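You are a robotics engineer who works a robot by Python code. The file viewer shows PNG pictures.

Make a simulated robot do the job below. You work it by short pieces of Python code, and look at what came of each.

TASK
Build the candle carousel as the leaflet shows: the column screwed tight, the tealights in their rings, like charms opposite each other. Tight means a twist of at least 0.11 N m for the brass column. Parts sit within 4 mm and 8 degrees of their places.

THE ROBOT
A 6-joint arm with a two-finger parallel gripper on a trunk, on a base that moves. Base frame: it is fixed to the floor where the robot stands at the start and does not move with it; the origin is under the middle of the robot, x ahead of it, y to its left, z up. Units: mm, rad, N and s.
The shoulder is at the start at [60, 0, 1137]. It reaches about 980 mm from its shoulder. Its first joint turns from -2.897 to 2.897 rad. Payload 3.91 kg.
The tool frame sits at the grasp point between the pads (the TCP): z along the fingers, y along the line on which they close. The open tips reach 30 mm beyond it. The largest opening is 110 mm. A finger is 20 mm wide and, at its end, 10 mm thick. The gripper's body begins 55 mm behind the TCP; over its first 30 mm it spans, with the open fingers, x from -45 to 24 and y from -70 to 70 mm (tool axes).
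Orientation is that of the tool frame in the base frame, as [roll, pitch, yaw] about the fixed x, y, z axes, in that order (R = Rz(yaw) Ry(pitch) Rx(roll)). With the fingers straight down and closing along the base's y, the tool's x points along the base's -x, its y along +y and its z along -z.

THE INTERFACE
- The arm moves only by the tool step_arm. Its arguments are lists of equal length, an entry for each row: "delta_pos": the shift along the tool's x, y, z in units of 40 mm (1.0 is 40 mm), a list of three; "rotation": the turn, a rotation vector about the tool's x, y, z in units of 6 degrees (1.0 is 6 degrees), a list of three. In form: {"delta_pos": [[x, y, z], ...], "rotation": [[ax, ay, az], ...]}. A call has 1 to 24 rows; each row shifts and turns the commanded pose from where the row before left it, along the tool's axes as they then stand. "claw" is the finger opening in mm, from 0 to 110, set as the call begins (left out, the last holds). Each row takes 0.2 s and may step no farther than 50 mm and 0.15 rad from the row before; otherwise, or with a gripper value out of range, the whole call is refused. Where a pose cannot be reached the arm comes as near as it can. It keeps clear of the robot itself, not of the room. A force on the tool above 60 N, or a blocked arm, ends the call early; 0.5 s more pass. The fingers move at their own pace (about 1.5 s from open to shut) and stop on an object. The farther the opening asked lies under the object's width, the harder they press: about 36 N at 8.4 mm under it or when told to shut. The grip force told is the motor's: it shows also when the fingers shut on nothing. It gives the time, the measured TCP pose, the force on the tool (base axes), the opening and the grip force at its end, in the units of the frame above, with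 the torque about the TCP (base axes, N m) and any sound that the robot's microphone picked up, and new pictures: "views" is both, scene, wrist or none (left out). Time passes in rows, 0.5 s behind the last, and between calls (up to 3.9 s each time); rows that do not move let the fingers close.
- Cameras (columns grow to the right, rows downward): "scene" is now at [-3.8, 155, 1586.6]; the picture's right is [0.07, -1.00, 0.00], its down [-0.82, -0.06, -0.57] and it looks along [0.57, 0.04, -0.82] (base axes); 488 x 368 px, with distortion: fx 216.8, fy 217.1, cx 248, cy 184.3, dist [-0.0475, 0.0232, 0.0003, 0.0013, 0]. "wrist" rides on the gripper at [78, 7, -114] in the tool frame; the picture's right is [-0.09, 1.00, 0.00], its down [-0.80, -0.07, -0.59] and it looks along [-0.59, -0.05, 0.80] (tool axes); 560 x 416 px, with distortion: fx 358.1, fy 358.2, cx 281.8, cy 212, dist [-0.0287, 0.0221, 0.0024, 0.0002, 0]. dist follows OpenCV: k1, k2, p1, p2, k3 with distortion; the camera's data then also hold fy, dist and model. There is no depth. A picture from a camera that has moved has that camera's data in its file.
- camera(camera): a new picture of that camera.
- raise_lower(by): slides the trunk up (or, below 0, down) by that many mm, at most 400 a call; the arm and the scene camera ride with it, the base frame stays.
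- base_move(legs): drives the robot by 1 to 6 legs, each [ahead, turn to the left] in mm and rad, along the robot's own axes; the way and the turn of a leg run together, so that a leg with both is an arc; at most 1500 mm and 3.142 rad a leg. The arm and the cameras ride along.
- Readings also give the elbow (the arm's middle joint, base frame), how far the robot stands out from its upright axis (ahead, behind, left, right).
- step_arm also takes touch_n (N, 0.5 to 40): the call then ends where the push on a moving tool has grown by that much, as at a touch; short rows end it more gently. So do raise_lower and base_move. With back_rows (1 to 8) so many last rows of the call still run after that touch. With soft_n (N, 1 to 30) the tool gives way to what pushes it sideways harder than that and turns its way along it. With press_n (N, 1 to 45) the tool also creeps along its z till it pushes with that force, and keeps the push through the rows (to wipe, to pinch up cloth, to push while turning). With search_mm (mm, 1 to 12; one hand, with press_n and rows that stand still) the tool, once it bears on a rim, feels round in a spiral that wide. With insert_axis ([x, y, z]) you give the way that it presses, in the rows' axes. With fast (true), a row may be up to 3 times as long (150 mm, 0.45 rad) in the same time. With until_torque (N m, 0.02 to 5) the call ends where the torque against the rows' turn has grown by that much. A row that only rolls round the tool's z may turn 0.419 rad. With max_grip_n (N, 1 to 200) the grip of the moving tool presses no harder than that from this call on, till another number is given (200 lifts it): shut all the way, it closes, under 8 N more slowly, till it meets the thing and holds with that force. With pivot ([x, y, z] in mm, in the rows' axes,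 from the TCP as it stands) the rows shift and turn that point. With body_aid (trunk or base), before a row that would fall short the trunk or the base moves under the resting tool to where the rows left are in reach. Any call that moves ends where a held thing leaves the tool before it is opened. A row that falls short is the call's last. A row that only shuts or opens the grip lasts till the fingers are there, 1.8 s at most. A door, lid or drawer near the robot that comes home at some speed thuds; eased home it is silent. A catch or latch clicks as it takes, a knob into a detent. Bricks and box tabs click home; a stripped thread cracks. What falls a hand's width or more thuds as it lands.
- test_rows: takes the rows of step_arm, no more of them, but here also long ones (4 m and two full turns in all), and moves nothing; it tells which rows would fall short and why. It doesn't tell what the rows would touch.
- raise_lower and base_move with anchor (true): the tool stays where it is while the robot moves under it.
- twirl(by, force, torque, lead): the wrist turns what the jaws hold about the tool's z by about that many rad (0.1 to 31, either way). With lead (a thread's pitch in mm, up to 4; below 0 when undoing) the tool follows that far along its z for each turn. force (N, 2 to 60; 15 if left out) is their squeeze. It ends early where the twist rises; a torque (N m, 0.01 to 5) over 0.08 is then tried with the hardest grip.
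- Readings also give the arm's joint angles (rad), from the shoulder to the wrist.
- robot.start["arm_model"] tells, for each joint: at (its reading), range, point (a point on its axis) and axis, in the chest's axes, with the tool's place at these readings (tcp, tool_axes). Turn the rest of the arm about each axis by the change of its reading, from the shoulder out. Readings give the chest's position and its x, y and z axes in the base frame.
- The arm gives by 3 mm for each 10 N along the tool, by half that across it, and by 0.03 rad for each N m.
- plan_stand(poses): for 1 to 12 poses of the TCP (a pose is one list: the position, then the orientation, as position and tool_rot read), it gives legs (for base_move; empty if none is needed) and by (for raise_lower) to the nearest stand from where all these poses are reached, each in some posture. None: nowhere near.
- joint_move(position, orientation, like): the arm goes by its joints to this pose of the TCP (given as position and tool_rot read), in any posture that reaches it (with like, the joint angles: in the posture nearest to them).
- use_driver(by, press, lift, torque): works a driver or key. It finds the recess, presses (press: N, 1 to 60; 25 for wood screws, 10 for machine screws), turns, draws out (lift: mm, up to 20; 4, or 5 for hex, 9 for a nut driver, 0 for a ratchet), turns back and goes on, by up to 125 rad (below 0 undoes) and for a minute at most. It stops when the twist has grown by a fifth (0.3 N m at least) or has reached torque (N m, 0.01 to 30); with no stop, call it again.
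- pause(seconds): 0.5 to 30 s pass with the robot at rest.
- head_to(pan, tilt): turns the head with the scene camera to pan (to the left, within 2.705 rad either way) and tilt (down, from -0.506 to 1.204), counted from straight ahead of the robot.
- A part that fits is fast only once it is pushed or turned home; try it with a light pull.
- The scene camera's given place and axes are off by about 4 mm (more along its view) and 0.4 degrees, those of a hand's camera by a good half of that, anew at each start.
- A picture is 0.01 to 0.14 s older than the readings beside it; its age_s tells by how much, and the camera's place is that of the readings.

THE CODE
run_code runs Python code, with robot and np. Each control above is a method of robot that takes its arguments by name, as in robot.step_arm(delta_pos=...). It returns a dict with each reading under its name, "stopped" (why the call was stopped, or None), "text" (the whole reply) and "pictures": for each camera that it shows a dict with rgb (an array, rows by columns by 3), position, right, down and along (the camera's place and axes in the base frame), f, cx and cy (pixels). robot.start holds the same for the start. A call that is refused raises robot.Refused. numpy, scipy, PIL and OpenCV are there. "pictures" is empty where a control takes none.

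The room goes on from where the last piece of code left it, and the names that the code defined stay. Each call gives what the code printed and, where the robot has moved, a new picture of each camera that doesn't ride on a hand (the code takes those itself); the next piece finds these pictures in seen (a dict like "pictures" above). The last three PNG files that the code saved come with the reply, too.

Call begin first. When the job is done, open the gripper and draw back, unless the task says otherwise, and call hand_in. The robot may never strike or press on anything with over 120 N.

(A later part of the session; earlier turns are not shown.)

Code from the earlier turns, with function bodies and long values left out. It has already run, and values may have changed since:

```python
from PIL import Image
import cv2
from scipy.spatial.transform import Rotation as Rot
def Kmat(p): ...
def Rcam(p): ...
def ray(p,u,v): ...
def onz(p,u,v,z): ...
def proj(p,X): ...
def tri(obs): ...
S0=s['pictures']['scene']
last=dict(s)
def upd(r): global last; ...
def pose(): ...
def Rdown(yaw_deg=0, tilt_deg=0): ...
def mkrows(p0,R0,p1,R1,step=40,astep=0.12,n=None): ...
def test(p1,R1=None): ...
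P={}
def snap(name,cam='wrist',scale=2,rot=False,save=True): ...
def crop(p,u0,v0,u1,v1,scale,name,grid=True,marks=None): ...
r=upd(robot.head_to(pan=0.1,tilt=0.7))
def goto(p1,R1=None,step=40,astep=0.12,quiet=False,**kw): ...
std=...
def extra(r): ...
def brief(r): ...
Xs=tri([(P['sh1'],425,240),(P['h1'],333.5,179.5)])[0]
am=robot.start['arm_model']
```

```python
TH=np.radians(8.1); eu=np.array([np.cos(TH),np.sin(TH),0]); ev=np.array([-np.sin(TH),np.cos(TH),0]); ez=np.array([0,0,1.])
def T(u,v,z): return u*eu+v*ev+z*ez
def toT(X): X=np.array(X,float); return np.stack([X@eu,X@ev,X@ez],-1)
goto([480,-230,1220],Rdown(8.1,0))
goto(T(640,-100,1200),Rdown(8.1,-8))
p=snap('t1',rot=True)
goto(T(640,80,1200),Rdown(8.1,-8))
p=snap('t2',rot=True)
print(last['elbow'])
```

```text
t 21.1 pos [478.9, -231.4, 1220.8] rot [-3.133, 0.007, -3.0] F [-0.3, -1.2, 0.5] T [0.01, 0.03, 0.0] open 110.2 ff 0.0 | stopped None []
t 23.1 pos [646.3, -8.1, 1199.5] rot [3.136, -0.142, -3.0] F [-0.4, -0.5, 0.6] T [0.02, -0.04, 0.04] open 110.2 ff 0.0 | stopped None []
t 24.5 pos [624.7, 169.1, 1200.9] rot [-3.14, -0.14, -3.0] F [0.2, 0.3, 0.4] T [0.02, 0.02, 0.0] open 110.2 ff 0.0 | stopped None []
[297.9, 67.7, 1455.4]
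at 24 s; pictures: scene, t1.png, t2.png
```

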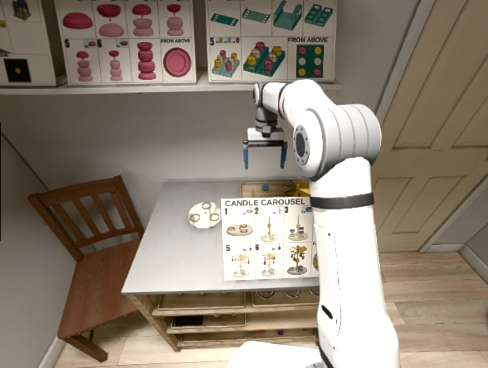

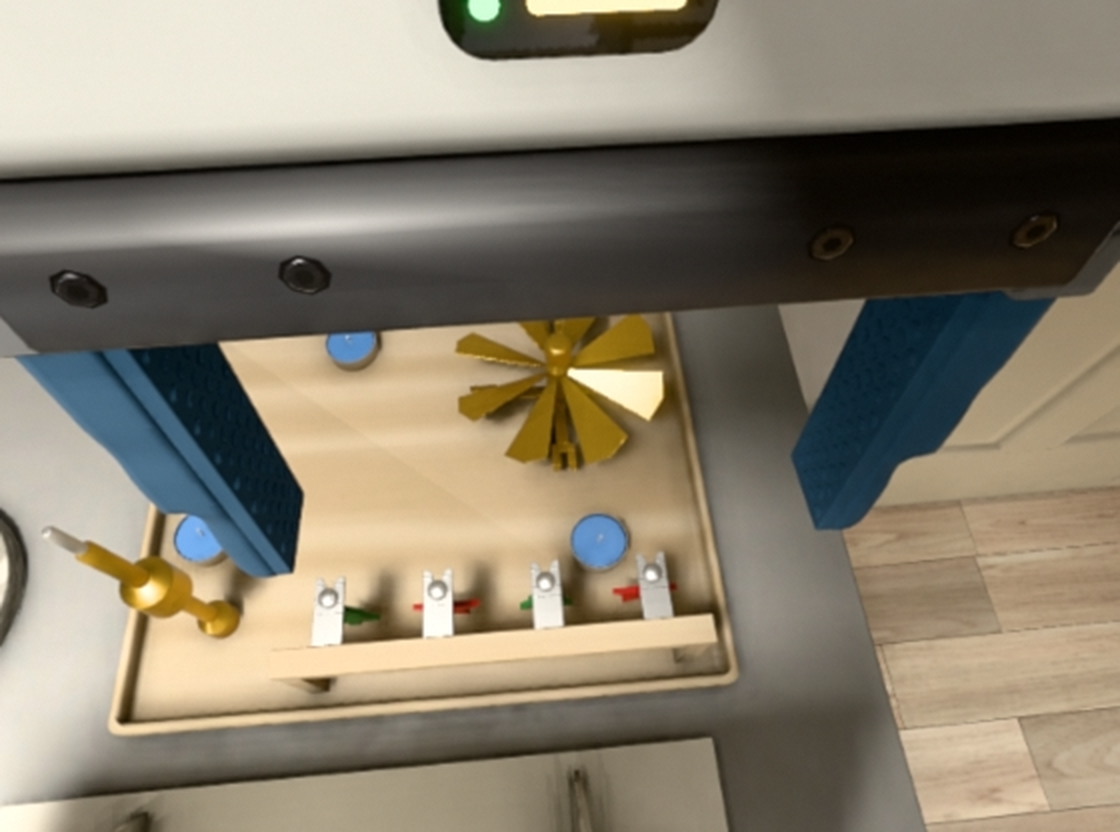

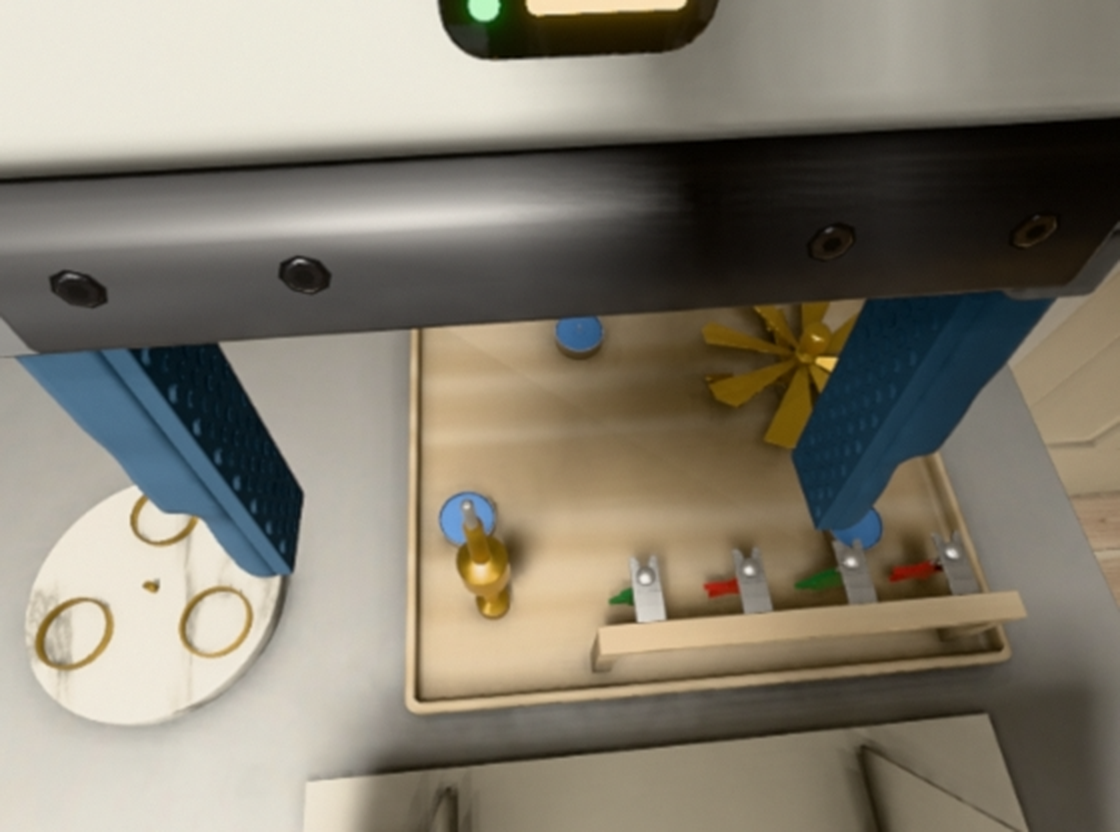

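```python
def q(name,X,Y,scale=2):
    return (P[name],559.5-(X+.5)/scale,415.5-(Y+.5)/scale)
def tq(label,*obs):
    X,e=tri(obs); print(label,toT(X),e); return X
tq('col tip',q('t1',46,532),q('t2',467,504))
tq('col knob',q('t1',155,587),q('t2',483,567))
tq('col foot',q('t1',219,619),q('t2',493,603))
tq('tl far',q('t1',351,345),q('t2',579,333))
tq('rotor top',q('t1',558,344),q('t2',816,333))
tq('bead1',q('t1',328,596),q('t2',646,577))
tq('bead2',q('t1',437,590),q('t2',749,569))
tq('bead3',q('t1',545,580),q('t2',851,561))
tq('bead4',q('t1',652,574),q('t2',952,552))
tq('tray fl',q('t1',113,730),q('t2',409,710))
tq('tray fr',q('t1',736,682),q('t2',1009,659))
tq('rack r',q('t1',718,642),q('t2',1025,616))
tq('easel r',q('t1',713,738),q('t2',988,714))
print(toT(onz(*q('t2',151,588),862)),toT(onz(*q('t2',467,519),865)),toT(onz(*q('t1',599,541),865)))
```

```text
col tip [ 692.88  109.43 1035.46] [0.29 0.29]
col knob [693.03 109.73 941.01] [0.42 0.42]
col foot [693.36 109.54 857.3 ] [0.77 0.77]
tl far [893.26  33.13 863.53] [0.04 0.04]
rotor top [ 839.92 -120.38  925.22] [0.79 0.79]
bead1 [683.43  20.18 929.66] [0.8 0.8]
bead2 [682.98 -39.07 927.36] [0.32 0.32]
bead3 [683.23 -99.07 926.33] [0.9 0.9]
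bead4 [ 682.29 -159.25  926.4 ] [0.06 0.06]
tray fl [632.39 162.85 859.62] [0.42 0.42]
tray fr [ 628.27 -211.75  860.6 ] [0.06 0.06]
rack r [ 643.39 -190.26  922.16] [0.32 0.32]
easel r [ 598.96 -194.79  846.43] [0.01 0.01]
[718.56 328.77 862.  ] [748.33 123.9  865.  ] [ 723.17 -137.87  865.  ]
at 24 s; pictures: none, as the robot has not moved
```

```python
from scipy.optimize import least_squares
JI=[0,1,3,4,5,6]
A0=np.array(am['at']);AP=np.array(am['point']);AX=np.array(am['axis']);ARG=np.array(am['range'])
def fk(qq,chest=None):
    if chest is None: chest=(np.array(last['chest position']),np.array(last['chest axes']).T)
    R=chest[1].copy();t=chest[0].astype(float).copy();pts={}
    for j in range(7):
        pts[j]=R@AP[j]+t
        if j==2: continue
        Rj=Rot.from_rotvec(AX[j]/np.linalg.norm(AX[j])*(qq[j]-A0[j])).as_matrix()
        t=t+R@(AP[j]-Rj@AP[j]);R=R@Rj
    return R@np.array(am['tcp'])+t,R@np.array(am['tool_axes']).T,pts
def ik(p,R,q0=None,chest=None):
    q0=np.array(last['joint angles'] if q0 is None else q0,float)
    def f(x):
        qq=np.zeros(7);qq[JI]=x;pp,RR,_=fk(qq,chest)
        return np.r_[pp-p,200*Rot.from_matrix(R.T@RR).as_rotvec()]
    lo,hi=ARG[JI,0],ARG[JI,1]
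    o=least_squares(f,np.clip(q0[JI],lo+1e-3,hi-1e-3),bounds=(lo,hi),xtol=1e-5,ftol=1e-5)
    qq=np.zeros(7);qq[JI]=o.x;return qq,np.linalg.norm(o.fun)
pp,RR,pts=fk(last['joint angles']);print(pp,last['position'],pts)
# arm outline in the scene picture
Sx=seen['scene']
uv=proj(Sx,[pts[3],pts[4],pts[5],pts[6],pp]);print(uv,[np.round((x-Sx['position'])@Sx['along']) for x in (pts[3],pts[4],pts[5],pts[6],pp)])
r=upd(robot.head_to(pan=0.0,tilt=0.5)); P['h4']=r['pictures']['scene']
crop('h4',200,80,400,260,6,'a',marks=proj(P['h4'],[pts[3],pts[4],pts[5],pts[6],pp]))
```

```text
[ 625.77  169.16 1199.71] [624.7, 169.1, 1200.9] {0: array([ 60.85,   0.23, 976.28]), 1: array([  60.9 ,    0.21, 1136.28]), 2: array([ 123.43,   18.49, 1237.01]), 3: array([ 299.91,   69.9 , 1451.52]), 4: array([ 418.85,  104.64, 1460.96]), 5: array([ 653.86,  173.24, 1402.73]), 6: array([ 644.27,  171.85, 1333.41])}
[[328.29 142.64]
 [298.74 105.81]
 [265.33  95.59]
 [264.53 119.69]
 [263.19 159.66]] [np.float64(315.0), np.float64(402.0), np.float64(624.0), np.float64(661.0), np.float64(733.0)]
at 26 s; pictures: scene, a.png
```

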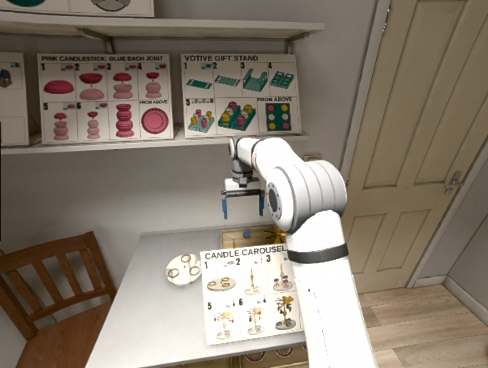

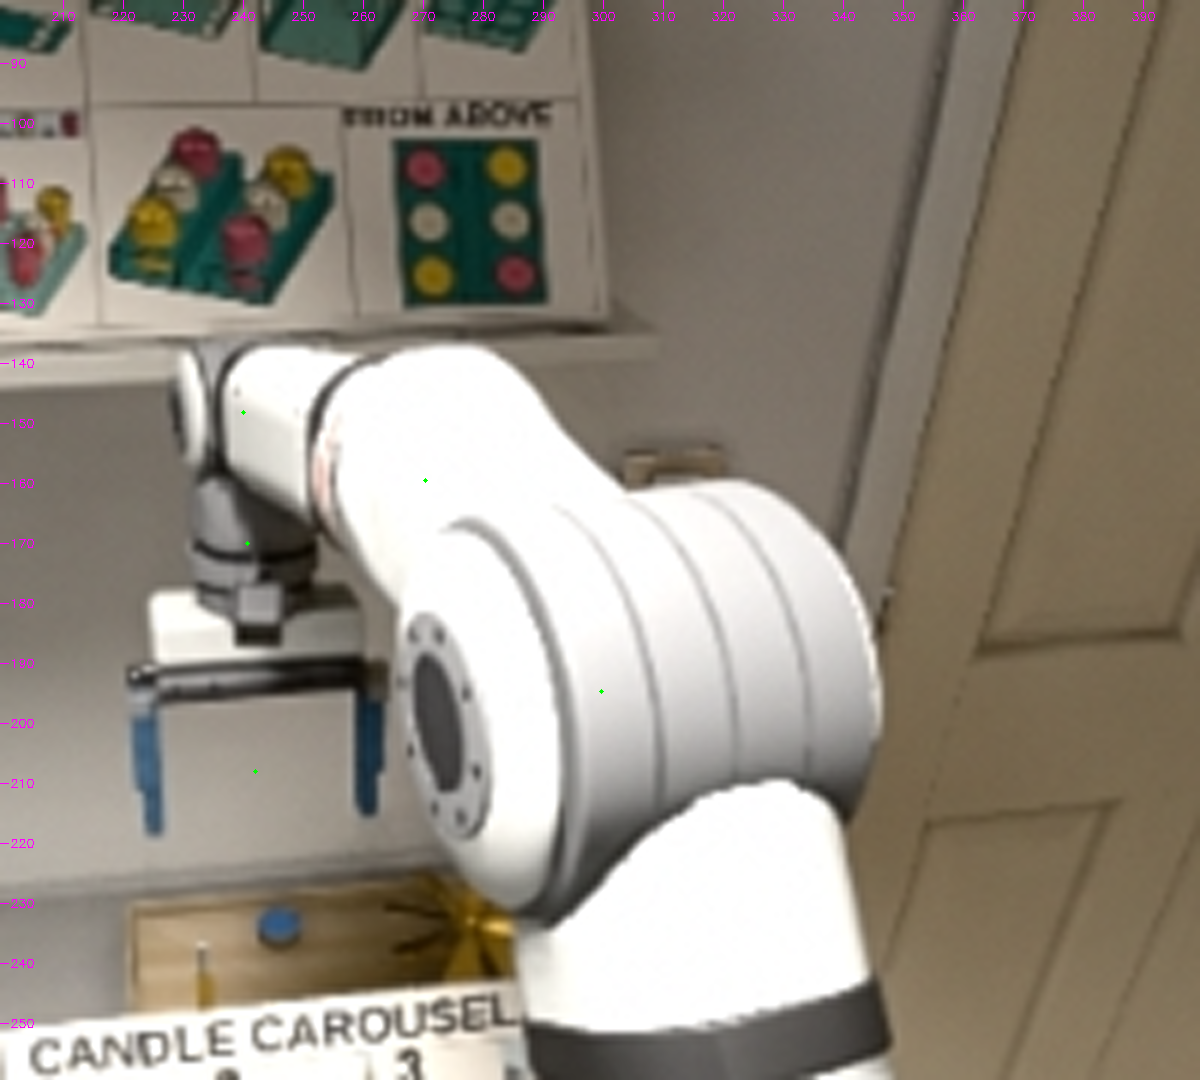

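```python
def boxd(X,lo,hi):
    lo=np.array(lo,float);hi=np.array(hi,float)
    d=np.maximum(lo-X,X-hi); return np.linalg.norm(np.maximum(d,0),axis=1)+np.minimum(d.max(1),0)
def cyld(X,c,r,z0,z1):
    d=np.stack([np.hypot(X[:,0]-c[0],X[:,1]-c[1])-r,np.maximum(z0-X[:,2],X[:,2]-z1)],1)
    return np.linalg.norm(np.maximum(d,0),axis=1)+np.minimum(d.max(1),0)
def leafd(X):
    a=np.array([400,846.]);b=np.array([560,1110.]);n=np.array([-(b-a)[1],(b-a)[0]]);n/=np.linalg.norm(n)
    Y=X[:,[0,2]]
    d1=(Y-a)@n; d2=Y[:,0]-(562+np.clip((1110-Y[:,1])*0.15,0,40)); d3=Y[:,1]-1110
    d=np.stack([np.maximum(np.maximum(d1,d2),d3),np.maximum(-198-X[:,1],X[:,1]-230)],1)
    return np.linalg.norm(np.maximum(d,0),axis=1)+np.minimum(d.max(1),0)
ENV={'table':lambda X:boxd(X,(375,-315,0),(990,595,845)),'wall':lambda X:985-X[:,0],
 'shelf':lambda X:boxd(X,(775,-195,1382),(990,1300,2200)),'leaflet':leafd,
 'rack':lambda X:boxd(X,(640,-192,845),(697,56,934)),
 'column':lambda X:np.minimum(cyld(X,(693,109.5),7,845,1038),cyld(X,(693,109.5),16,925,958)),
 'rotor':lambda X:np.minimum(cyld(X,(840,-120),80,845,912),cyld(X,(840,-120),10,845,930)),
 'dish':lambda X:cyld(X,(718.5,329),85,845,866)}
def grid3(xs,ys,zs): return np.array(np.meshgrid(xs,ys,zs)).reshape(3,-1).T
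def toolpts(op):
    L=np.linspace
    f=[grid3(L(-10,10,5),[sg*op/2,sg*(op/2+10)],L(5,30,6)) for sg in(-1,1)]+[grid3(L(-10,10,5),[sg*op/2,sg*(op/2+17)],L(-55,5,9)) for sg in(-1,1)]
    b=[grid3(L(-45,24,8),L(-72,72,17),[-55,-70,-85]),grid3(L(-45,35,6),L(-62,62,9),[-100,-115,-135])]
    c=[grid3(L(35,100,6),L(-14,28,4),L(-140,-95,4))]
    return np.vstack(f),np.vstack(b),np.vstack(c)
def clear(p,R,op=None,q0=None,skip=(),chest=None):
    if op is None: op=last['opening']
    qq,e=ik(p,R,q0,chest);_,_,pts=fk(qq,chest)
    parts={n:(toT(p+x@R.T),0) for n,x in zip(('fing','body','cam'),toolpts(op))}
    seg=lambda a,b,n:toT(np.linspace(a,b,n))
    parts['wrist']=(seg(pts[5],pts[6],4),42);parts['fore']=(seg(pts[4],pts[5],10),48);parts['elbow']=(seg(pts[3],pts[4],5),62);parts['upper']=(seg(pts[1],pts[3],10),62)
    out=sorted((round(float(f(X).min()-rr),1),pn,en) for en,f in ENV.items() if en not in skip for pn,(X,rr) in parts.items())
    return out,qq,e
def pathclear(p1,R1,op=None,p0=None,R0=None,skip=(),n=10,q0=None,show=True,k=3):
    if p0 is None:p0,R0=pose()
    rv=Rot.from_matrix(R0.T@R1).as_rotvec();best={};qq=q0;em=0
    for t in np.linspace(0,1,n+1)[1:]:
        o,qq,e=clear(p0+(np.array(p1)-p0)*t,R0@Rot.from_rotvec(rv*t).as_matrix(),op,qq,skip);em=max(em,e)
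        for d,a,b in o: best[(a,b)]=min(best.get((a,b),1e9),d)
    o=sorted((d,)+k_ for k_,d in best.items())
    if show: print('clear',o[:k],'ikerr',round(em,1),'q',qq)
    return o[0][0],em,qq
def go(p1,R1=None,margin=15,skip=(),op=None,**kw):
    if R1 is None:R1=pose()[1]
    if op is None and 'claw' in kw: op=max(kw['claw'],last['opening'])
    d,e,qq=pathclear(p1,R1,op=op,skip=skip,show=False)
    if d<margin or e>3:
        pathclear(p1,R1,op=op,skip=skip); raise RuntimeError('path not clear')
    return goto(p1,R1,**kw)
def RT(yaw=0,tilt=0): return Rdown(8.1+yaw,tilt)
p0,R0=pose();pw=P['t2']
CAMR=R0.T@Rcam(pw) if False else pw['tcp'][1].T@Rcam(pw); CAMT=pw['tcp'][1].T@(pw['position']-pw['tcp'][0]);print(CAMR,CAMT)
def lookpose(X,R,D,uv=(280,120)):
    d=np.array([(uv[0]-281.8)/358,(uv[1]-212)/358,1]);d/=np.linalg.norm(d)
    return np.array(X)-R@(CAMT+CAMR@d*D)
tgt=T(480,15,977)
cal=[]
for yaw,tilt,D in [(0,5,380),(-45,0,380),(-85,0,380),(-45,20,330),(45,0,380),(85,0,380),(45,20,330),(0,20,300)]:
    R=RT(yaw,tilt);p=lookpose(tgt,R,D);o,qq,e=clear(p,R);print(yaw,tilt,toT(p),o[:2],round(e,1),qq);cal.append((p,R))
```

```text
[[-0.09 -0.8  -0.59]
 [ 1.   -0.07 -0.05]
 [-0.   -0.59  0.8 ]] [  77.26    5.94 -113.64]
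0 5 [ 394.74   23.46 1209.  ] [(166.8, 'fing', 'leaflet'), (188.8, 'body', 'leaflet')] 0.0 [-0.24 -0.18  0.    2.19 -0.01  1.04  0.1 ]
-45 0 [ 440.22   66.74 1215.55] [(96.2, 'fing', 'leaflet'), (160.5, 'body', 'leaflet')] 0.0 [-0.34 -0.01  0.    2.   -0.    1.15  0.98]
-85 0 [ 482.78   80.21 1215.55] [(75.5, 'fing', 'leaflet'), (160.5, 'body', 'leaflet')] 0.0 [-0.35  0.1   0.    1.88 -0.    1.17  1.69]
-45 20 [ 407.57   96.71 1141.87] [(82.8, 'fing', 'leaflet'), (123.9, 'body', 'leaflet')] 0.0 [-0.62 -0.04  0.    2.28 -0.45  0.84  1.56]
45 0 [ 428.26  -24.78 1215.55] [(106.4, 'fing', 'leaflet'), (160.5, 'body', 'leaflet')] 0.0 [-0.1  -0.06  0.    2.05 -0.    1.15 -0.83]
85 0 [ 465.94  -48.73 1215.55] [(75.5, 'fing', 'leaflet'), (160.5, 'body', 'leaflet')] 0.0 [-0.04  0.04  0.    1.94 -0.    1.16 -1.58]
45 20 [ 398.29  -57.43 1141.87] [(90.7, 'fing', 'leaflet'), (131.8, 'body', 'leaflet')] 0.0 [ 0.19 -0.11  0.    2.36  0.45  0.78 -1.42]
0 20 [ 391.04   20.43 1119.58] [(119.8, 'fing', 'leaflet'), (164.1, 'body', 'leaflet')] 0.0 [-0.25 -0.18  0.    2.5  -0.08  0.48  0.17]
at 26 s; pictures: none, as the robot has not moved
```

```python
go(T(450,50,1230),RT(0,0))
for i,(p,R) in enumerate(cal):
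    if i==4: go(cal[0][0],cal[0][1],quiet=True)
    go(p,R,quiet=True); upd(robot.pause(seconds=0.6)); pw=snap('c%d'%i,save=False)
    print(i,pw['tcp'][1].T@(pw['position']-pw['tcp'][0]),np.degrees(Rot.from_matrix(CAMR.T@pw['tcp'][1].T@Rcam(pw)).as_rotvec()),pw['tcp'][0]-p)
Image.fromarray(np.vstack([np.hstack([P['c%d'%i]['rgb'][:280] for i in range(j,j+2)]) for j in (0,2,4,6)])).save('a.png')
```

```text
t 27.0 pos [437.2, 112.5, 1229.7] rot [-3.139, 0.006, -3.0] F [-0.3, 0.2, 0.9] T [0.0, 0.02, 0.01] open 110.2 ff 0.1 | stopped None []
0 [  77.16    6.89 -115.16] [ 0.01 -0.03 -0.07] [0.21 0.66 0.4 ]
1 [  77.07    7.29 -113.83] [ 0.07 -0.1  -0.16] [ 0.68 -0.5  -0.05]
2 [  77.73    7.36 -113.75] [ 0.09 -0.01 -0.04] [ 0.23 -0.33 -0.35]
3 [  77.78    7.8  -114.8 ] [ 0.06  0.02 -0.1 ] [-0.87  0.92 -0.07]
4 [  77.64    6.11 -114.64] [ 0.02  0.07 -0.03] [ 0.02  0.99 -0.85]
5 [  76.64    6.72 -114.8 ] [-0.08 -0.08 -0.08] [ 1.45  0.5  -0.85]
6 [  76.17    5.83 -114.57] [-0.13 -0.01 -0.05] [-1.4  -0.36  0.83]
7 [  77.45    8.8  -115.36] [ 0.01 -0.08 -0.03] [ 1.54  0.08 -0.48]
at 47 s; pictures: scene, a.png
```

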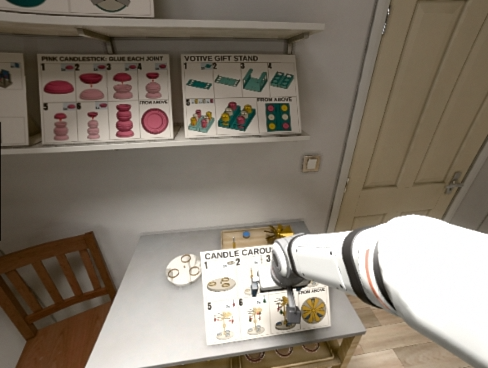

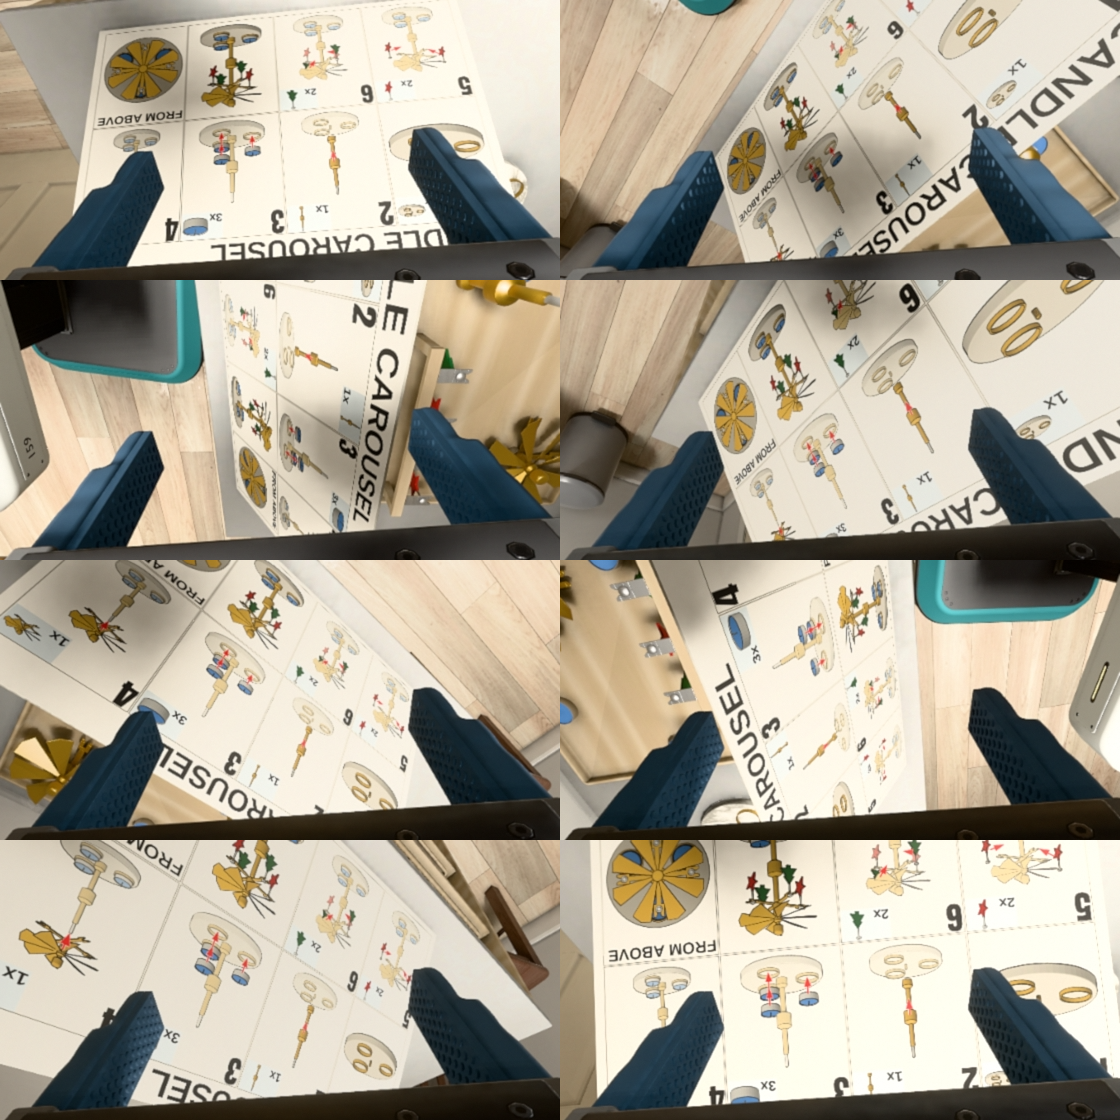

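```python
gm=np.zeros((416,560),np.uint8)
cv2.fillPoly(gm,[np.array([(0,262),(25,258),(85,180),(125,145),(158,145),(170,190),(136,260),(440,238),(402,172),(406,122),(442,122),(490,158),(545,232),(560,232),(560,416),(0,416)])],1)
gm[:4]=1;gm[:,:4]=1;gm[:,-4:]=1
o3=T(402,-196,848); e1=ev; e2=T(558,-196,1106)-o3; e2/=np.linalg.norm(e2)
gx,gy=np.meshgrid(np.arange(-10,440,0.7),np.arange(-10,315,0.7))
G=o3+gx[...,None]*e1+gy[...,None]*e2
names=['c%d'%i for i in range(8)]+['l1','l2','l3','l4','l5']
rect={}
for n in names:
    uv=proj(P[n],G.reshape(-1,3)).reshape(G.shape[:2]+(2,)).astype(np.float32)
    g=P[n]['rgb'][...,2].astype(np.float32)
    im=cv2.remap(g,uv[...,0],uv[...,1],cv2.INTER_CUBIC); m=cv2.remap(gm,uv[...,0],uv[...,1],cv2.INTER_NEAREST,borderValue=1)
    rect[n]=(cv2.GaussianBlur(im,(0,0),1.2),m,uv)
ref=rect['c0']
cs=cv2.goodFeaturesToTrack(ref[0],150,0.02,14,mask=(cv2.dilate(ref[1],np.ones((45,45)))==0).astype(np.uint8),blockSize=11)[:,0].astype(int)
OBS=[];H=14;S=16
for k,(x,y) in enumerate(cs):
    if min(x,y)<H+S+12 or x>G.shape[1]-H-S-12 or y>G.shape[0]-H-S-12: continue
    t=ref[0][y-H:y+H+1,x-H:x+H+1]
    for n in names:
        im,m,uv=rect[n]
        if m[y-H-6:y+H+7,x-H-6:x+H+7].any(): continue
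        c=cv2.matchTemplate(im[y-H-S:y+H+S+1,x-H-S:x+H+S+1],t,cv2.TM_CCOEFF_NORMED)
        j,i=np.unravel_index(c.argmax(),c.shape)
        if c.max()<0.9 or min(i,j)<1 or max(i,j)>2*S-1: continue
        dx=.5*(c[j,i-1]-c[j,i+1])/(c[j,i-1]-2*c[j,i]+c[j,i+1]);dy=.5*(c[j-1,i]-c[j+1,i])/(c[j-1,i]-2*c[j,i]+c[j+1,i])
        xx,yy=x+i-S+dx,y+j-S+dy
        w=proj(P[n],o3+(-10+.7*xx)*e1+(-10+.7*yy)*e2)
        OBS.append((k,n,w[0],w[1]))
print(len(OBS),{n:sum(o[1]==n for o in OBS) for n in names})
def corr(p,x,base='cam'):
    if base=='cam': Rc=Rcam(p);t=np.array(p['position'],float)
    else: Rc=p['tcp'][1]@CAMR;t=p['tcp'][0]+p['tcp'][1]@CAMT
    t=t+Rc@x[:3];Rc=Rc@Rot.from_rotvec(np.radians(x[3:6])).as_matrix()
    d=dict(p);d.update(position=t,right=Rc[:,0],down=Rc[:,1],along=Rc[:,2]);return d
ks=sorted(set(o[0] for o in OBS)); ks=[k for k in ks if sum(o[0]==k for o in OBS)>=4]
ob=[o for o in OBS if o[0] in ks]; ki=np.array([ks.index(o[0]) for o in ob]); ni=np.array([names.index(o[1]) for o in ob])
xn=cv2.undistortPoints(np.array([[o[2:]] for o in ob],float),Kmat(P['c0']),np.array(P['c0']['dist']))[:,0]; xn=np.c_[xn,np.ones(len(xn))]
def res(x,base,per=None,ret=False):
    C=[corr(P[n],x,base) for n in names]
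    if per is not None: C=[corr(c,per[6*i:6*i+6]) for i,c in enumerate(C)]
    Rs=np.array([Rcam(c) for c in C])[ni];ts=np.array([c['position'] for c in C])[ni]
    d=np.einsum('nij,nj->ni',Rs,xn);d/=np.linalg.norm(d,axis=1)[:,None]
    M=np.eye(3)-d[:,:,None]*d[:,None,:];A=np.zeros((len(ks),3,3));b=np.zeros((len(ks),3))
    np.add.at(A,ki,M);np.add.at(b,ki,np.einsum('nij,nj->ni',M,ts));X=np.linalg.solve(A,b[...,None])[...,0]
    c=np.einsum('nji,nj->ni',Rs,X[ki]-ts)
    if ret:return X
    return (358*(c[:,:2]/c[:,2:]-xn[:,:2])).ravel()
for base in('cam','tcp'):
    o=least_squares(res,np.zeros(6),args=(base,),loss='soft_l1',f_scale=0.5)
    print(base,np.std(res(np.zeros(6),base)),np.std(o.fun),o.x)
    if base=='cam':xc=o.x
```

```text
1077 {'c0': 140, 'c1': 95, 'c2': 78, 'c3': 85, 'c4': 95, 'c5': 84, 'c6': 69, 'c7': 88, 'l1': 57, 'l2': 40, 'l3': 85, 'l4': 77, 'l5': 84}
cam 0.9639269729259492 0.7674700379966012 [-2.04  1.25  4.71  0.22  0.38  0.16]
tcp 0.7058397506718375 0.5309241429185264 [ 0.82 -1.39  3.43 -0.09 -0.04  0.15]
at 47 s; pictures: none, as the robot has not moved
```

```python
allw=[n for n in P if 'tcp' in P[n]]
CAMT=np.mean([P[n]['tcp'][1].T@(P[n]['position']-P[n]['tcp'][0]) for n in allw],0)
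CAMR=Rot.from_matrix([P[n]['tcp'][1].T@Rcam(P[n]) for n in allw]).mean().as_matrix();print(CAMT,np.round(CAMR,3).tolist())
rr=robot.camera(camera='wrist');print(rr.keys(),rr['pictures']['wrist']['position'],P['c7']['position'])
for base in ('cam','tcp'):
    sig=np.tile([.5,.5,.5,.12,.12,.12],len(names))
    def f(x): return np.r_[res(x[:6],base,x[6:])/0.25,x[6:]/sig,x[:6]/[2.5,2.5,2.5,.25,.25,.25]]
    o=least_squares(f,np.zeros(6+6*len(names)),loss='soft_l1',f_scale=2)
    cov=np.linalg.inv(o.jac.T@o.jac)
    print(base,np.std(res(o.x[:6],base,o.x[6:])),o.x[:6],np.sqrt(np.diag(cov))[:6],'in tool',CAMR@o.x[:3]);print(o.x[6:].reshape(-1,6).std(0))
    if base=='tcp': xt=o.x.copy()
    else: xc=o.x.copy()
X=res(xt[:6],'tcp',xt[6:],ret=True);c=X.mean(0);print(toT(c),np.linalg.svd(X-c)[2][2],np.linalg.svd(X-c)[1]/np.sqrt(len(X)))
```

```text
[  77.2     7.06 -114.27] [[-0.088, -0.801, -0.592], [0.996, -0.071, -0.052], [0.0, -0.594, 0.804]]
dict_keys(['stopped', 'text', 'taken', 'pictures']) [ 273.1   67.8 1200.5] [ 273.1   67.8 1200.5]
cam 0.1027133024553928 [-0.55 -0.33  5.34  0.09  0.12  0.1 ] [0.5  0.85 1.16 0.06 0.11 0.11] in tool [-2.84 -0.8   4.49]
[0.62 0.62 0.65 0.04 0.06 0.09]
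tcp 0.10232726970830949 [-0.57 -0.2   3.95  0.08  0.02  0.14] [0.5  0.78 1.06 0.06 0.11 0.11] in tool [-2.13 -0.76  3.29]
[0.36 0.24 0.38 0.06 0.07 0.11]
[461.39  -1.42 937.09] [ 0.86  0.12 -0.5 ] [99.61 62.65  0.14]
at 47 s; pictures: none, as the robot has not moved
```

```python
CT0,CR0=CAMT.copy(),CAMR.copy()
CT=CAMT+CAMR@xt[:3]; CR=CAMR@Rot.from_rotvec(np.radians(xt[3:6])).as_matrix()
def fixcam(p):
    t,R=p['tcp'];Rc=R@CR;p.update(position=t+R@CT,right=Rc[:,0],down=Rc[:,1],along=Rc[:,2]);return p
def snap(name,cam='wrist',scale=2,rot=True,save=True):
    p=dict(robot.camera(camera=cam)['pictures'][cam])
    if cam=='wrist':
        p['raw']={k:p[k] for k in('position','right','down','along')};p['tcp']=pose();p['op']=last['opening'];fixcam(p)
    else: rot=False
    P[name]=p;im=Image.fromarray(p['rgb'])
    if rot: im=im.rotate(180)
    if save: im.resize((im.width*scale,im.height*scale),Image.LANCZOS).save(name+'.png')
    return p
for n in allw:
    P[n]['raw']={k:P[n][k] for k in('position','right','down','along')};fixcam(P[n])
def toolcam(CT_=None,CR_=None):
    if CT_ is None: CT_,CR_=CT,CR
    d=dict(P['c0']);d.update(position=CT_,right=CR_[:,0],down=CR_[:,1],along=CR_[:,2]);return d
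fp=[(x,y,30) for x in(-10,10) for y in(-55.1,55.1)]
print(proj(toolcam(),fp),proj(toolcam(CT0,CR0),fp))
crop('c7',110,135,190,215,10,'a',marks=proj(toolcam(),fp))
crop('c7',390,110,470,190,10,'b',marks=proj(toolcam(),fp))
```

```text
[[166.85 188.67]
 [405.68 170.05]
 [154.19 150.13]
 [410.99 128.62]] [[168.53 188.06]
 [401.79 170.44]
 [156.36 150.45]
 [406.77 130.1 ]]
at 47 s; pictures: a.png, b.png
```

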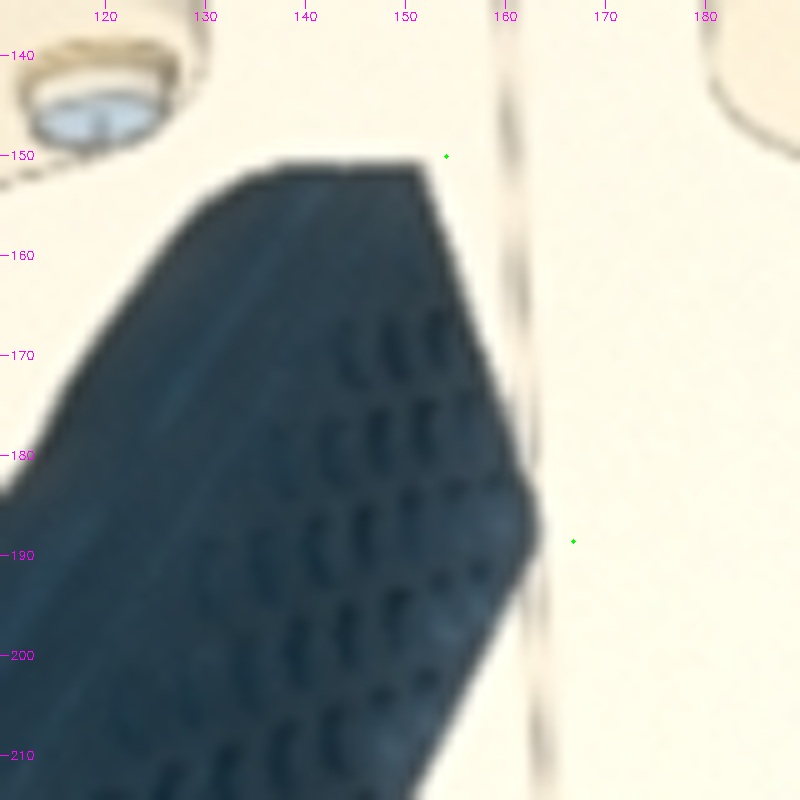

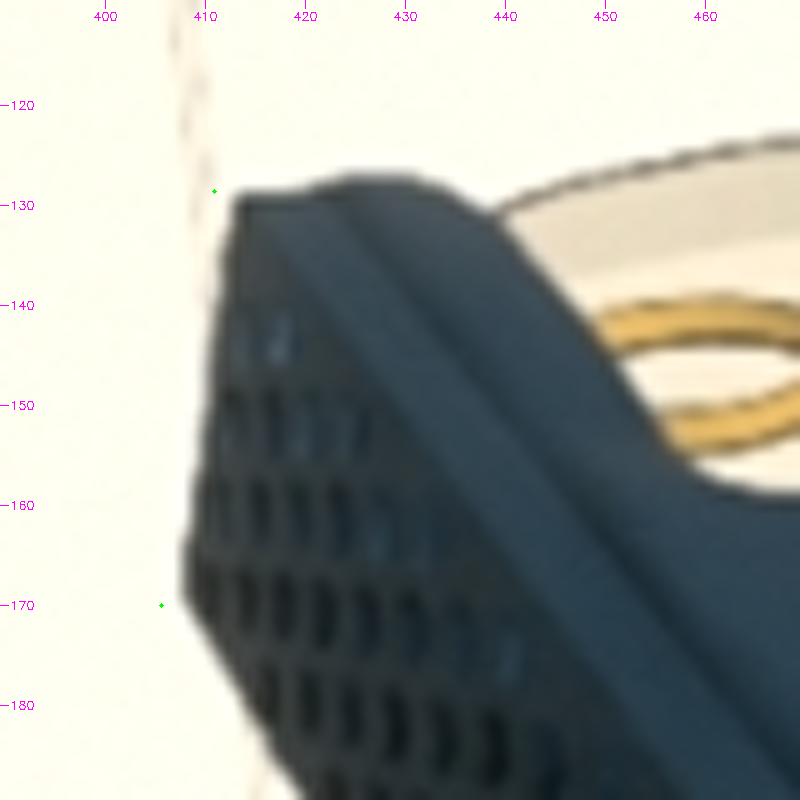

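```python
go(T(400,0,1230),RT(0,0))
ims=[]
for pan,tilt in [(1.3,0.95),(2.6,0.95),(-2.6,0.95),(-1.3,0.95)]:
    r=upd(robot.head_to(pan=pan,tilt=tilt)); P['r%.1f'%pan]=r['pictures']['scene']; ims.append(r['pictures']['scene']['rgb'])
Image.fromarray(np.vstack([np.hstack(ims[:2]),np.hstack(ims[2:])])).save('a.png')
r=upd(robot.head_to(pan=0.45,tilt=1.1));print(r['text'])
```

```text
t 48.3 pos [395.6, 57.3, 1230.5] rot [-3.136, 0.0, -2.997] F [-0.3, 1.1, 0.5] T [-0.02, -0.01, 0.01] open 110.2 ff 0.0 | stopped None []
t: 60.6
position: [395.7, 57.2, 1230.4]
tool_rot: [-3.136, 0.0, -2.997]
force: [-0.4, 1.2, 0.4]
torque: [-0.02, 0.03, -0.03]
opening: 110.2
finger_force: 0.1
joint angles: [-0.173, -0.136, 0.0, 2.086, -0.007, 1.192, 0.031]
elbow: [43.6, -4.5, 1540.4]
trunk travel left (down, up): [-562.0, 48.0]
robot x, y, heading: [0.7, 2.3, -0.002]
stands out: [443.0, 260.0, 270.0, 263.0]
chest position: [0.7, 0.4, 1136.1]
chest axes: [[1.0, 0.0, 0.0], [0.0, 1.0, 0.0], [0.0, 0.0, 1.0]]
head pan, tilt: [0.452, 1.098]
at 61 s; pictures: scene, a.png
```

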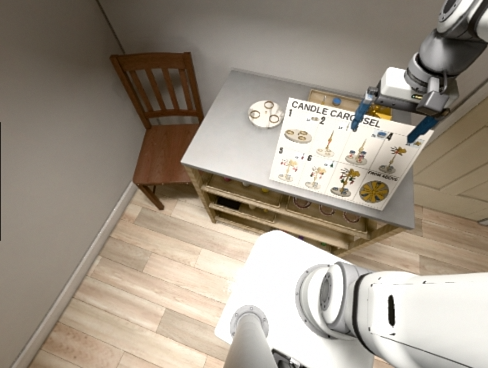

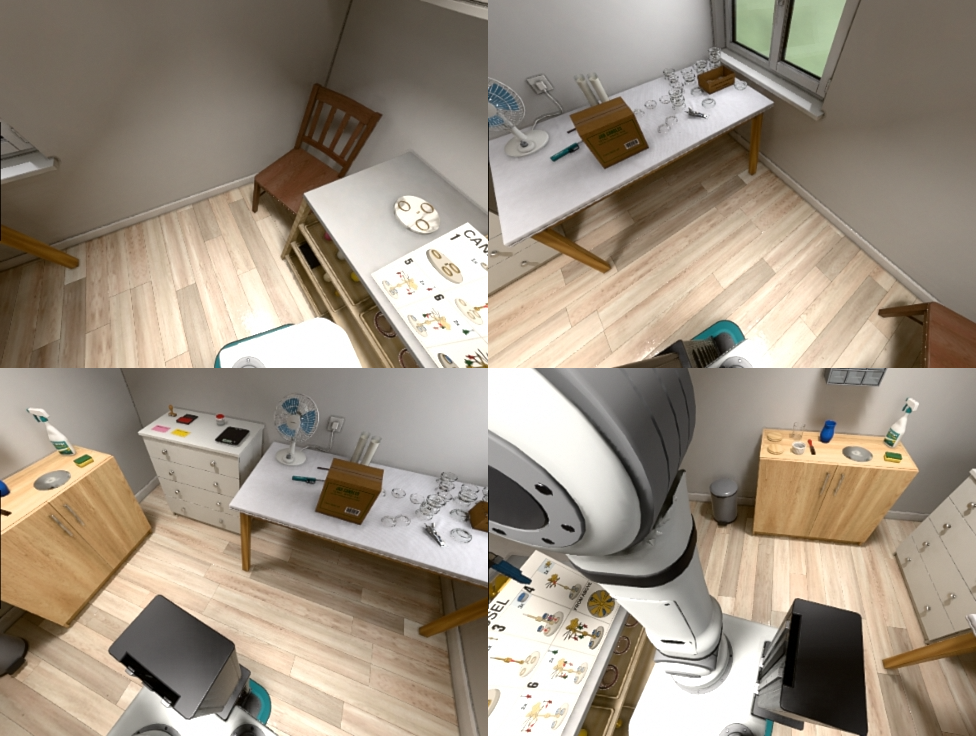

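```python
print([toT(onz(P['r-2.6'],*uv,740)) for uv in [(232,138),(400,190)]], toT(onz(P['r-2.6'],247,202,0)))
Rch=Rot.from_euler('z',TH).as_matrix()
keys={'rotor':(T(840,-120,945),RT(0,0)),'rotor up':(T(840,-120,1100),RT(0,0)),'tlfar':(T(893,33,885),RT(0,0)),'tlfar25':(T(882,33,883),RT(0,25)),'tlrack':(T(723,-138,885),RT(-90,0)),
'dish':(T(718,329,1020),RT(0,0)),'dishup':(T(718,329,1130),RT(0,0)),'dishside':(T(640,329,980),RT(0,80))}
for u,v,z in [(75,0,1184),(75,130,1184),(75,200,1184),(75,130,1137)]:
    print('stand',u,v,z)
    for k,(p,R) in keys.items():
        o,qq,e=clear(p,R,op=50,chest=(T(u,v,z),Rch),skip=('table','dish','rotor','rack','column'));print('  ',k,o[:2],round(e,1),qq)
```

```text
[array([-945.43, -315.88,  740.  ]), array([-934.94,  578.63,  740.  ])] [-997.24 -247.98    0.  ]
stand 75 0 1184
   rotor [(89.4, 'fore', 'leaflet'), (97.0, 'fore', 'wall')] 0.0 [ 0.17  1.15  0.    0.97 -0.    1.02 -0.17]
   rotor up [(5.7, 'fore', 'shelf'), (35.0, 'wrist', 'shelf')] 0.0 [ 0.17  0.97  0.    0.91 -0.    1.27 -0.17]
   tlfar [(14.6, 'elbow', 'leaflet'), (21.6, 'upper', 'leaflet')] 0.0 [-0.04  1.45  0.    0.5  -0.    1.19  0.04]
   tlfar25 [(53.6, 'fore', 'leaflet'), (80.3, 'elbow', 'leaflet')] 0.0 [-0.05  1.15  0.    1.24 -0.07  0.32  0.11]
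   tlrack [(45.4, 'fore', 'leaflet'), (63.5, 'body', 'leaflet')] 0.0 [ 0.23  1.    0.    1.52 -0.    0.62  1.34]
   dish [(101.8, 'cam', 'leaflet'), (111.5, 'fore', 'shelf')] 0.0 [-0.51  0.92  0.    1.24  0.    0.99  0.51]
   dishup [(25.9, 'fore', 'shelf'), (31.9, 'wrist', 'shelf')] 0.0 [-0.51  0.79  0.    1.16  0.    1.19  0.51]
   dishside [(27.0, 'body', 'leaflet'), (57.0, 'wrist', 'leaflet')] 0.0 [-0.83  0.98  0.    2.01  0.85 -1.29 -0.12]
stand 75 130 1184
   rotor [(70.3, 'fore', 'leaflet'), (78.6, 'elbow', 'leaflet')] 0.0 [ 0.34  1.28  0.    0.7  -0.    1.16 -0.34]
   rotor up [(17.6, 'fore', 'shelf'), (35.0, 'wrist', 'shelf')] 0.0 [ 0.34  1.12  0.    0.6  -0.    1.42 -0.34]
   tlfar [(-0.9, 'elbow', 'leaflet'), (0.1, 'upper', 'leaflet')] 0.0 [ 0.13  1.51  0.    0.39 -0.    1.25 -0.13]
   tlfar25 [(51.0, 'fore', 'leaflet'), (77.1, 'elbow', 'leaflet')] 0.0 [ 0.15  1.16  0.    1.2   0.18  0.35 -0.3 ]
   tlrack [(35.9, 'fore', 'leaflet'), (63.5, 'body', 'leaflet')] 0.0 [ 0.43  1.08  0.    1.33 -0.    0.73  1.14]
   dish [(101.8, 'cam', 'leaflet'), (106.7, 'fore', 'shelf')] 0.0 [-0.33  0.79  0.    1.49  0.    0.86  0.33]
   dishup [(25.9, 'fore', 'shelf'), (31.9, 'wrist', 'shelf')] 0.0 [-0.33  0.65  0.    1.42  0.    1.07  0.33]
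   dishside [(27.0, 'body', 'leaflet'), (57.0, 'wrist', 'leaflet')] 0.0 [-0.58  0.95  0.    2.25  0.58 -1.45  0.03]
stand 75 200 1184
   rotor [(-0.5, 'elbow', 'leaflet'), (18.3, 'upper', 'leaflet')] 1.0 [ 0.43  1.52  0.    0.2  -0.    1.42 -0.43]
   rotor up [(29.8, 'fore', 'shelf'), (35.8, 'wrist', 'shelf')] 7.1 [ 0.43  1.32  0.    0.2  -0.    1.6  -0.43]
   tlfar [(-33.8, 'elbow', 'leaflet'), (-18.2, 'upper', 'leaflet')] 5.9 [ 0.22  1.6   0.    0.2  -0.    1.33 -0.22]
   tlfar25 [(47.3, 'fore', 'leaflet'), (69.4, 'elbow', 'leaflet')] 0.0 [ 0.25  1.2   0.    1.13  0.27  0.4  -0.47]
   tlrack [(26.7, 'fore', 'leaflet'), (63.5, 'body', 'leaflet')] 0.0 [ 0.52  1.15  0.    1.16 -0.    0.83  1.05]
   dish [(101.8, 'cam', 'leaflet'), (105.3, 'fore', 'shelf')] 0.0 [-0.22  0.75  0.    1.57  0.    0.82  0.22]
   dishup [(25.9, 'fore', 'shelf'), (31.9, 'wrist', 'shelf')] 0.0 [-0.22  0.61  0.    1.5   0.    1.04  0.22]
   dishside [(27.0, 'body', 'leaflet'), (57.0, 'wrist', 'leaflet')] 0.0 [-0.4   0.95  0.    2.34  0.4  -1.53  0.06]
stand 75 130 1137
   rotor [(59.5, 'fore', 'leaflet'), (64.8, 'elbow', 'leaflet')] 0.0 [ 0.34  1.21  0.    0.71 -0.    1.22 -0.34]
   rotor up [(27.9, 'fore', 'shelf'), (35.0, 'wrist', 'shelf')] 0.0 [ 0.34  1.13  0.    0.46 -0.    1.55 -0.34]
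   tlfar [(-4.5, 'elbow', 'leaflet'), (-4.4, 'upper', 'leaflet')] 0.0 [ 0.13  1.4   0.    0.48 -0.    1.26 -0.13]
   tlfar25 [(43.8, 'fore', 'leaflet'), (67.8, 'elbow', 'leaflet')] 0.0 [ 0.15  1.08  0.    1.24  0.16  0.4  -0.28]
   tlrack [(30.2, 'fore', 'leaflet'), (63.5, 'body', 'leaflet')] 0.0 [ 0.43  1.    0.    1.35 -0.    0.79  1.14]
   dish [(101.8, 'cam', 'leaflet'), (111.4, 'fore', 'shelf')] 0.0 [-0.33  0.73  0.    1.47  0.    0.95  0.33]
   dishup [(25.9, 'fore', 'shelf'), (31.9, 'wrist', 'shelf')] 0.0 [-0.33  0.61  0.    1.36  0.    1.17  0.33]
   dishside [(27.0, 'body', 'leaflet'), (57.0, 'wrist', 'leaflet')] 0.0 [-0.58  0.81  0.    2.31  0.58 -1.38 -0.01]
at 61 s; pictures: none, as the robot has not moved
```

```python
r=upd(robot.raise_lower(by=40));brief(r)
r=upd(robot.base_move(legs=[[-260,0],[0,float(np.radians(33.1))],[220,0],[0,float(np.radians(-25))]]));print(r['text'])
b=r['robot x, y, heading'];print(toT([b[0],b[1],0]),np.degrees(b[2]))
```

```text
t 61.6 pos [396.7, 57.3, 1270.7] rot [-3.136, 0.0, -2.997] F [0.1, -0.5, 0.4] T [0.02, 0.01, -0.03] open 110.2 ff 0.1 | stopped None []
t: 69.0
position: [304.4, 236.9, 1271.4]
tool_rot: [-3.141, -0.001, -2.862]
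force: [0.1, 0.3, 0.1]
torque: [-0.03, 0.02, 0.01]
opening: 110.2
finger_force: 0.1
joint angles: [-0.169, -0.136, 0.0, 2.084, -0.002, 1.196, 0.037]
elbow: [-36.5, 124.1, 1576.4]
trunk travel left (down, up): [-601.0, 9.0]
robot x, y, heading: [-81.2, 123.0, 0.151]
stands out: [443.0, 260.0, 270.0, 263.0]
chest position: [-79.1, 121.3, 1175.7]
chest axes: [[0.9891, 0.1473, -0.0003], [-0.1473, 0.9891, -0.0004], [0.0002, 0.0004, 1.0]]
head pan, tilt: [0.452, 1.098]
[-63.06 133.21   0.  ] 8.651662706475431
at 69 s; pictures: scene
```

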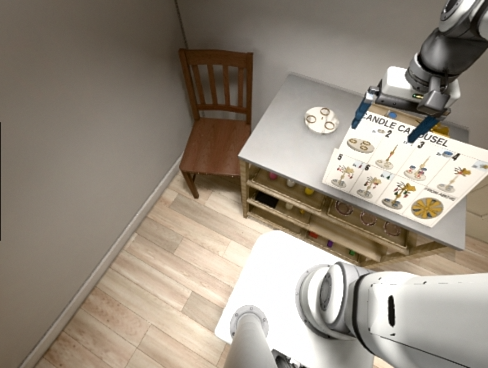

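```python
r=upd(robot.base_move(legs=[[135,0]]));brief(r)
b=r['robot x, y, heading'];print(toT([b[0],b[1],0]),np.degrees(b[2]),toT(r['chest position']))
upd(robot.head_to(pan=0.0,tilt=0.75))
go(T(640,329,1200),RT(0,0))
X=T(718.5,329,862)
R=RT(0,0);go(lookpose(X,R,260,(280,130)),R);snap('d1',scale=3)
R=RT(-90,0);go(lookpose(X,R,260,(280,130)),R);snap('d2',scale=3)
```

```text
t 70.7 pos [439.0, 250.9, 1271.4] rot [-3.14, 0.001, -2.863] F [1.0, -0.3, -0.8] T [0.01, -0.03, 0.0] open 110.2 ff 0.0 | stopped None []
[ 73.12 131.21   0.  ] 8.250592249883853 [  74.66  129.27 1176.2 ]
t 73.8 pos [587.6, 415.5, 1200.4] rot [-3.14, 0.0, -3.004] F [-0.1, -0.8, 1.4] T [0.04, 0.02, 0.04] open 110.2 ff 0.1 | stopped None []
t 75.5 pos [638.8, 425.0, 985.8] rot [-3.14, -0.001, -3.004] F [0.4, 0.6, 0.7] T [0.0, -0.04, 0.01] open 110.2 ff 0.0 | stopped None []
t 78.8 pos [665.1, 454.9, 985.6] rot [-3.137, -0.006, 1.717] F [0.3, -0.2, 0.4] T [0.0, -0.03, -0.02] open 110.2 ff 0.0 | stopped None []
at 79 s; pictures: scene, d1.png, d2.png
```

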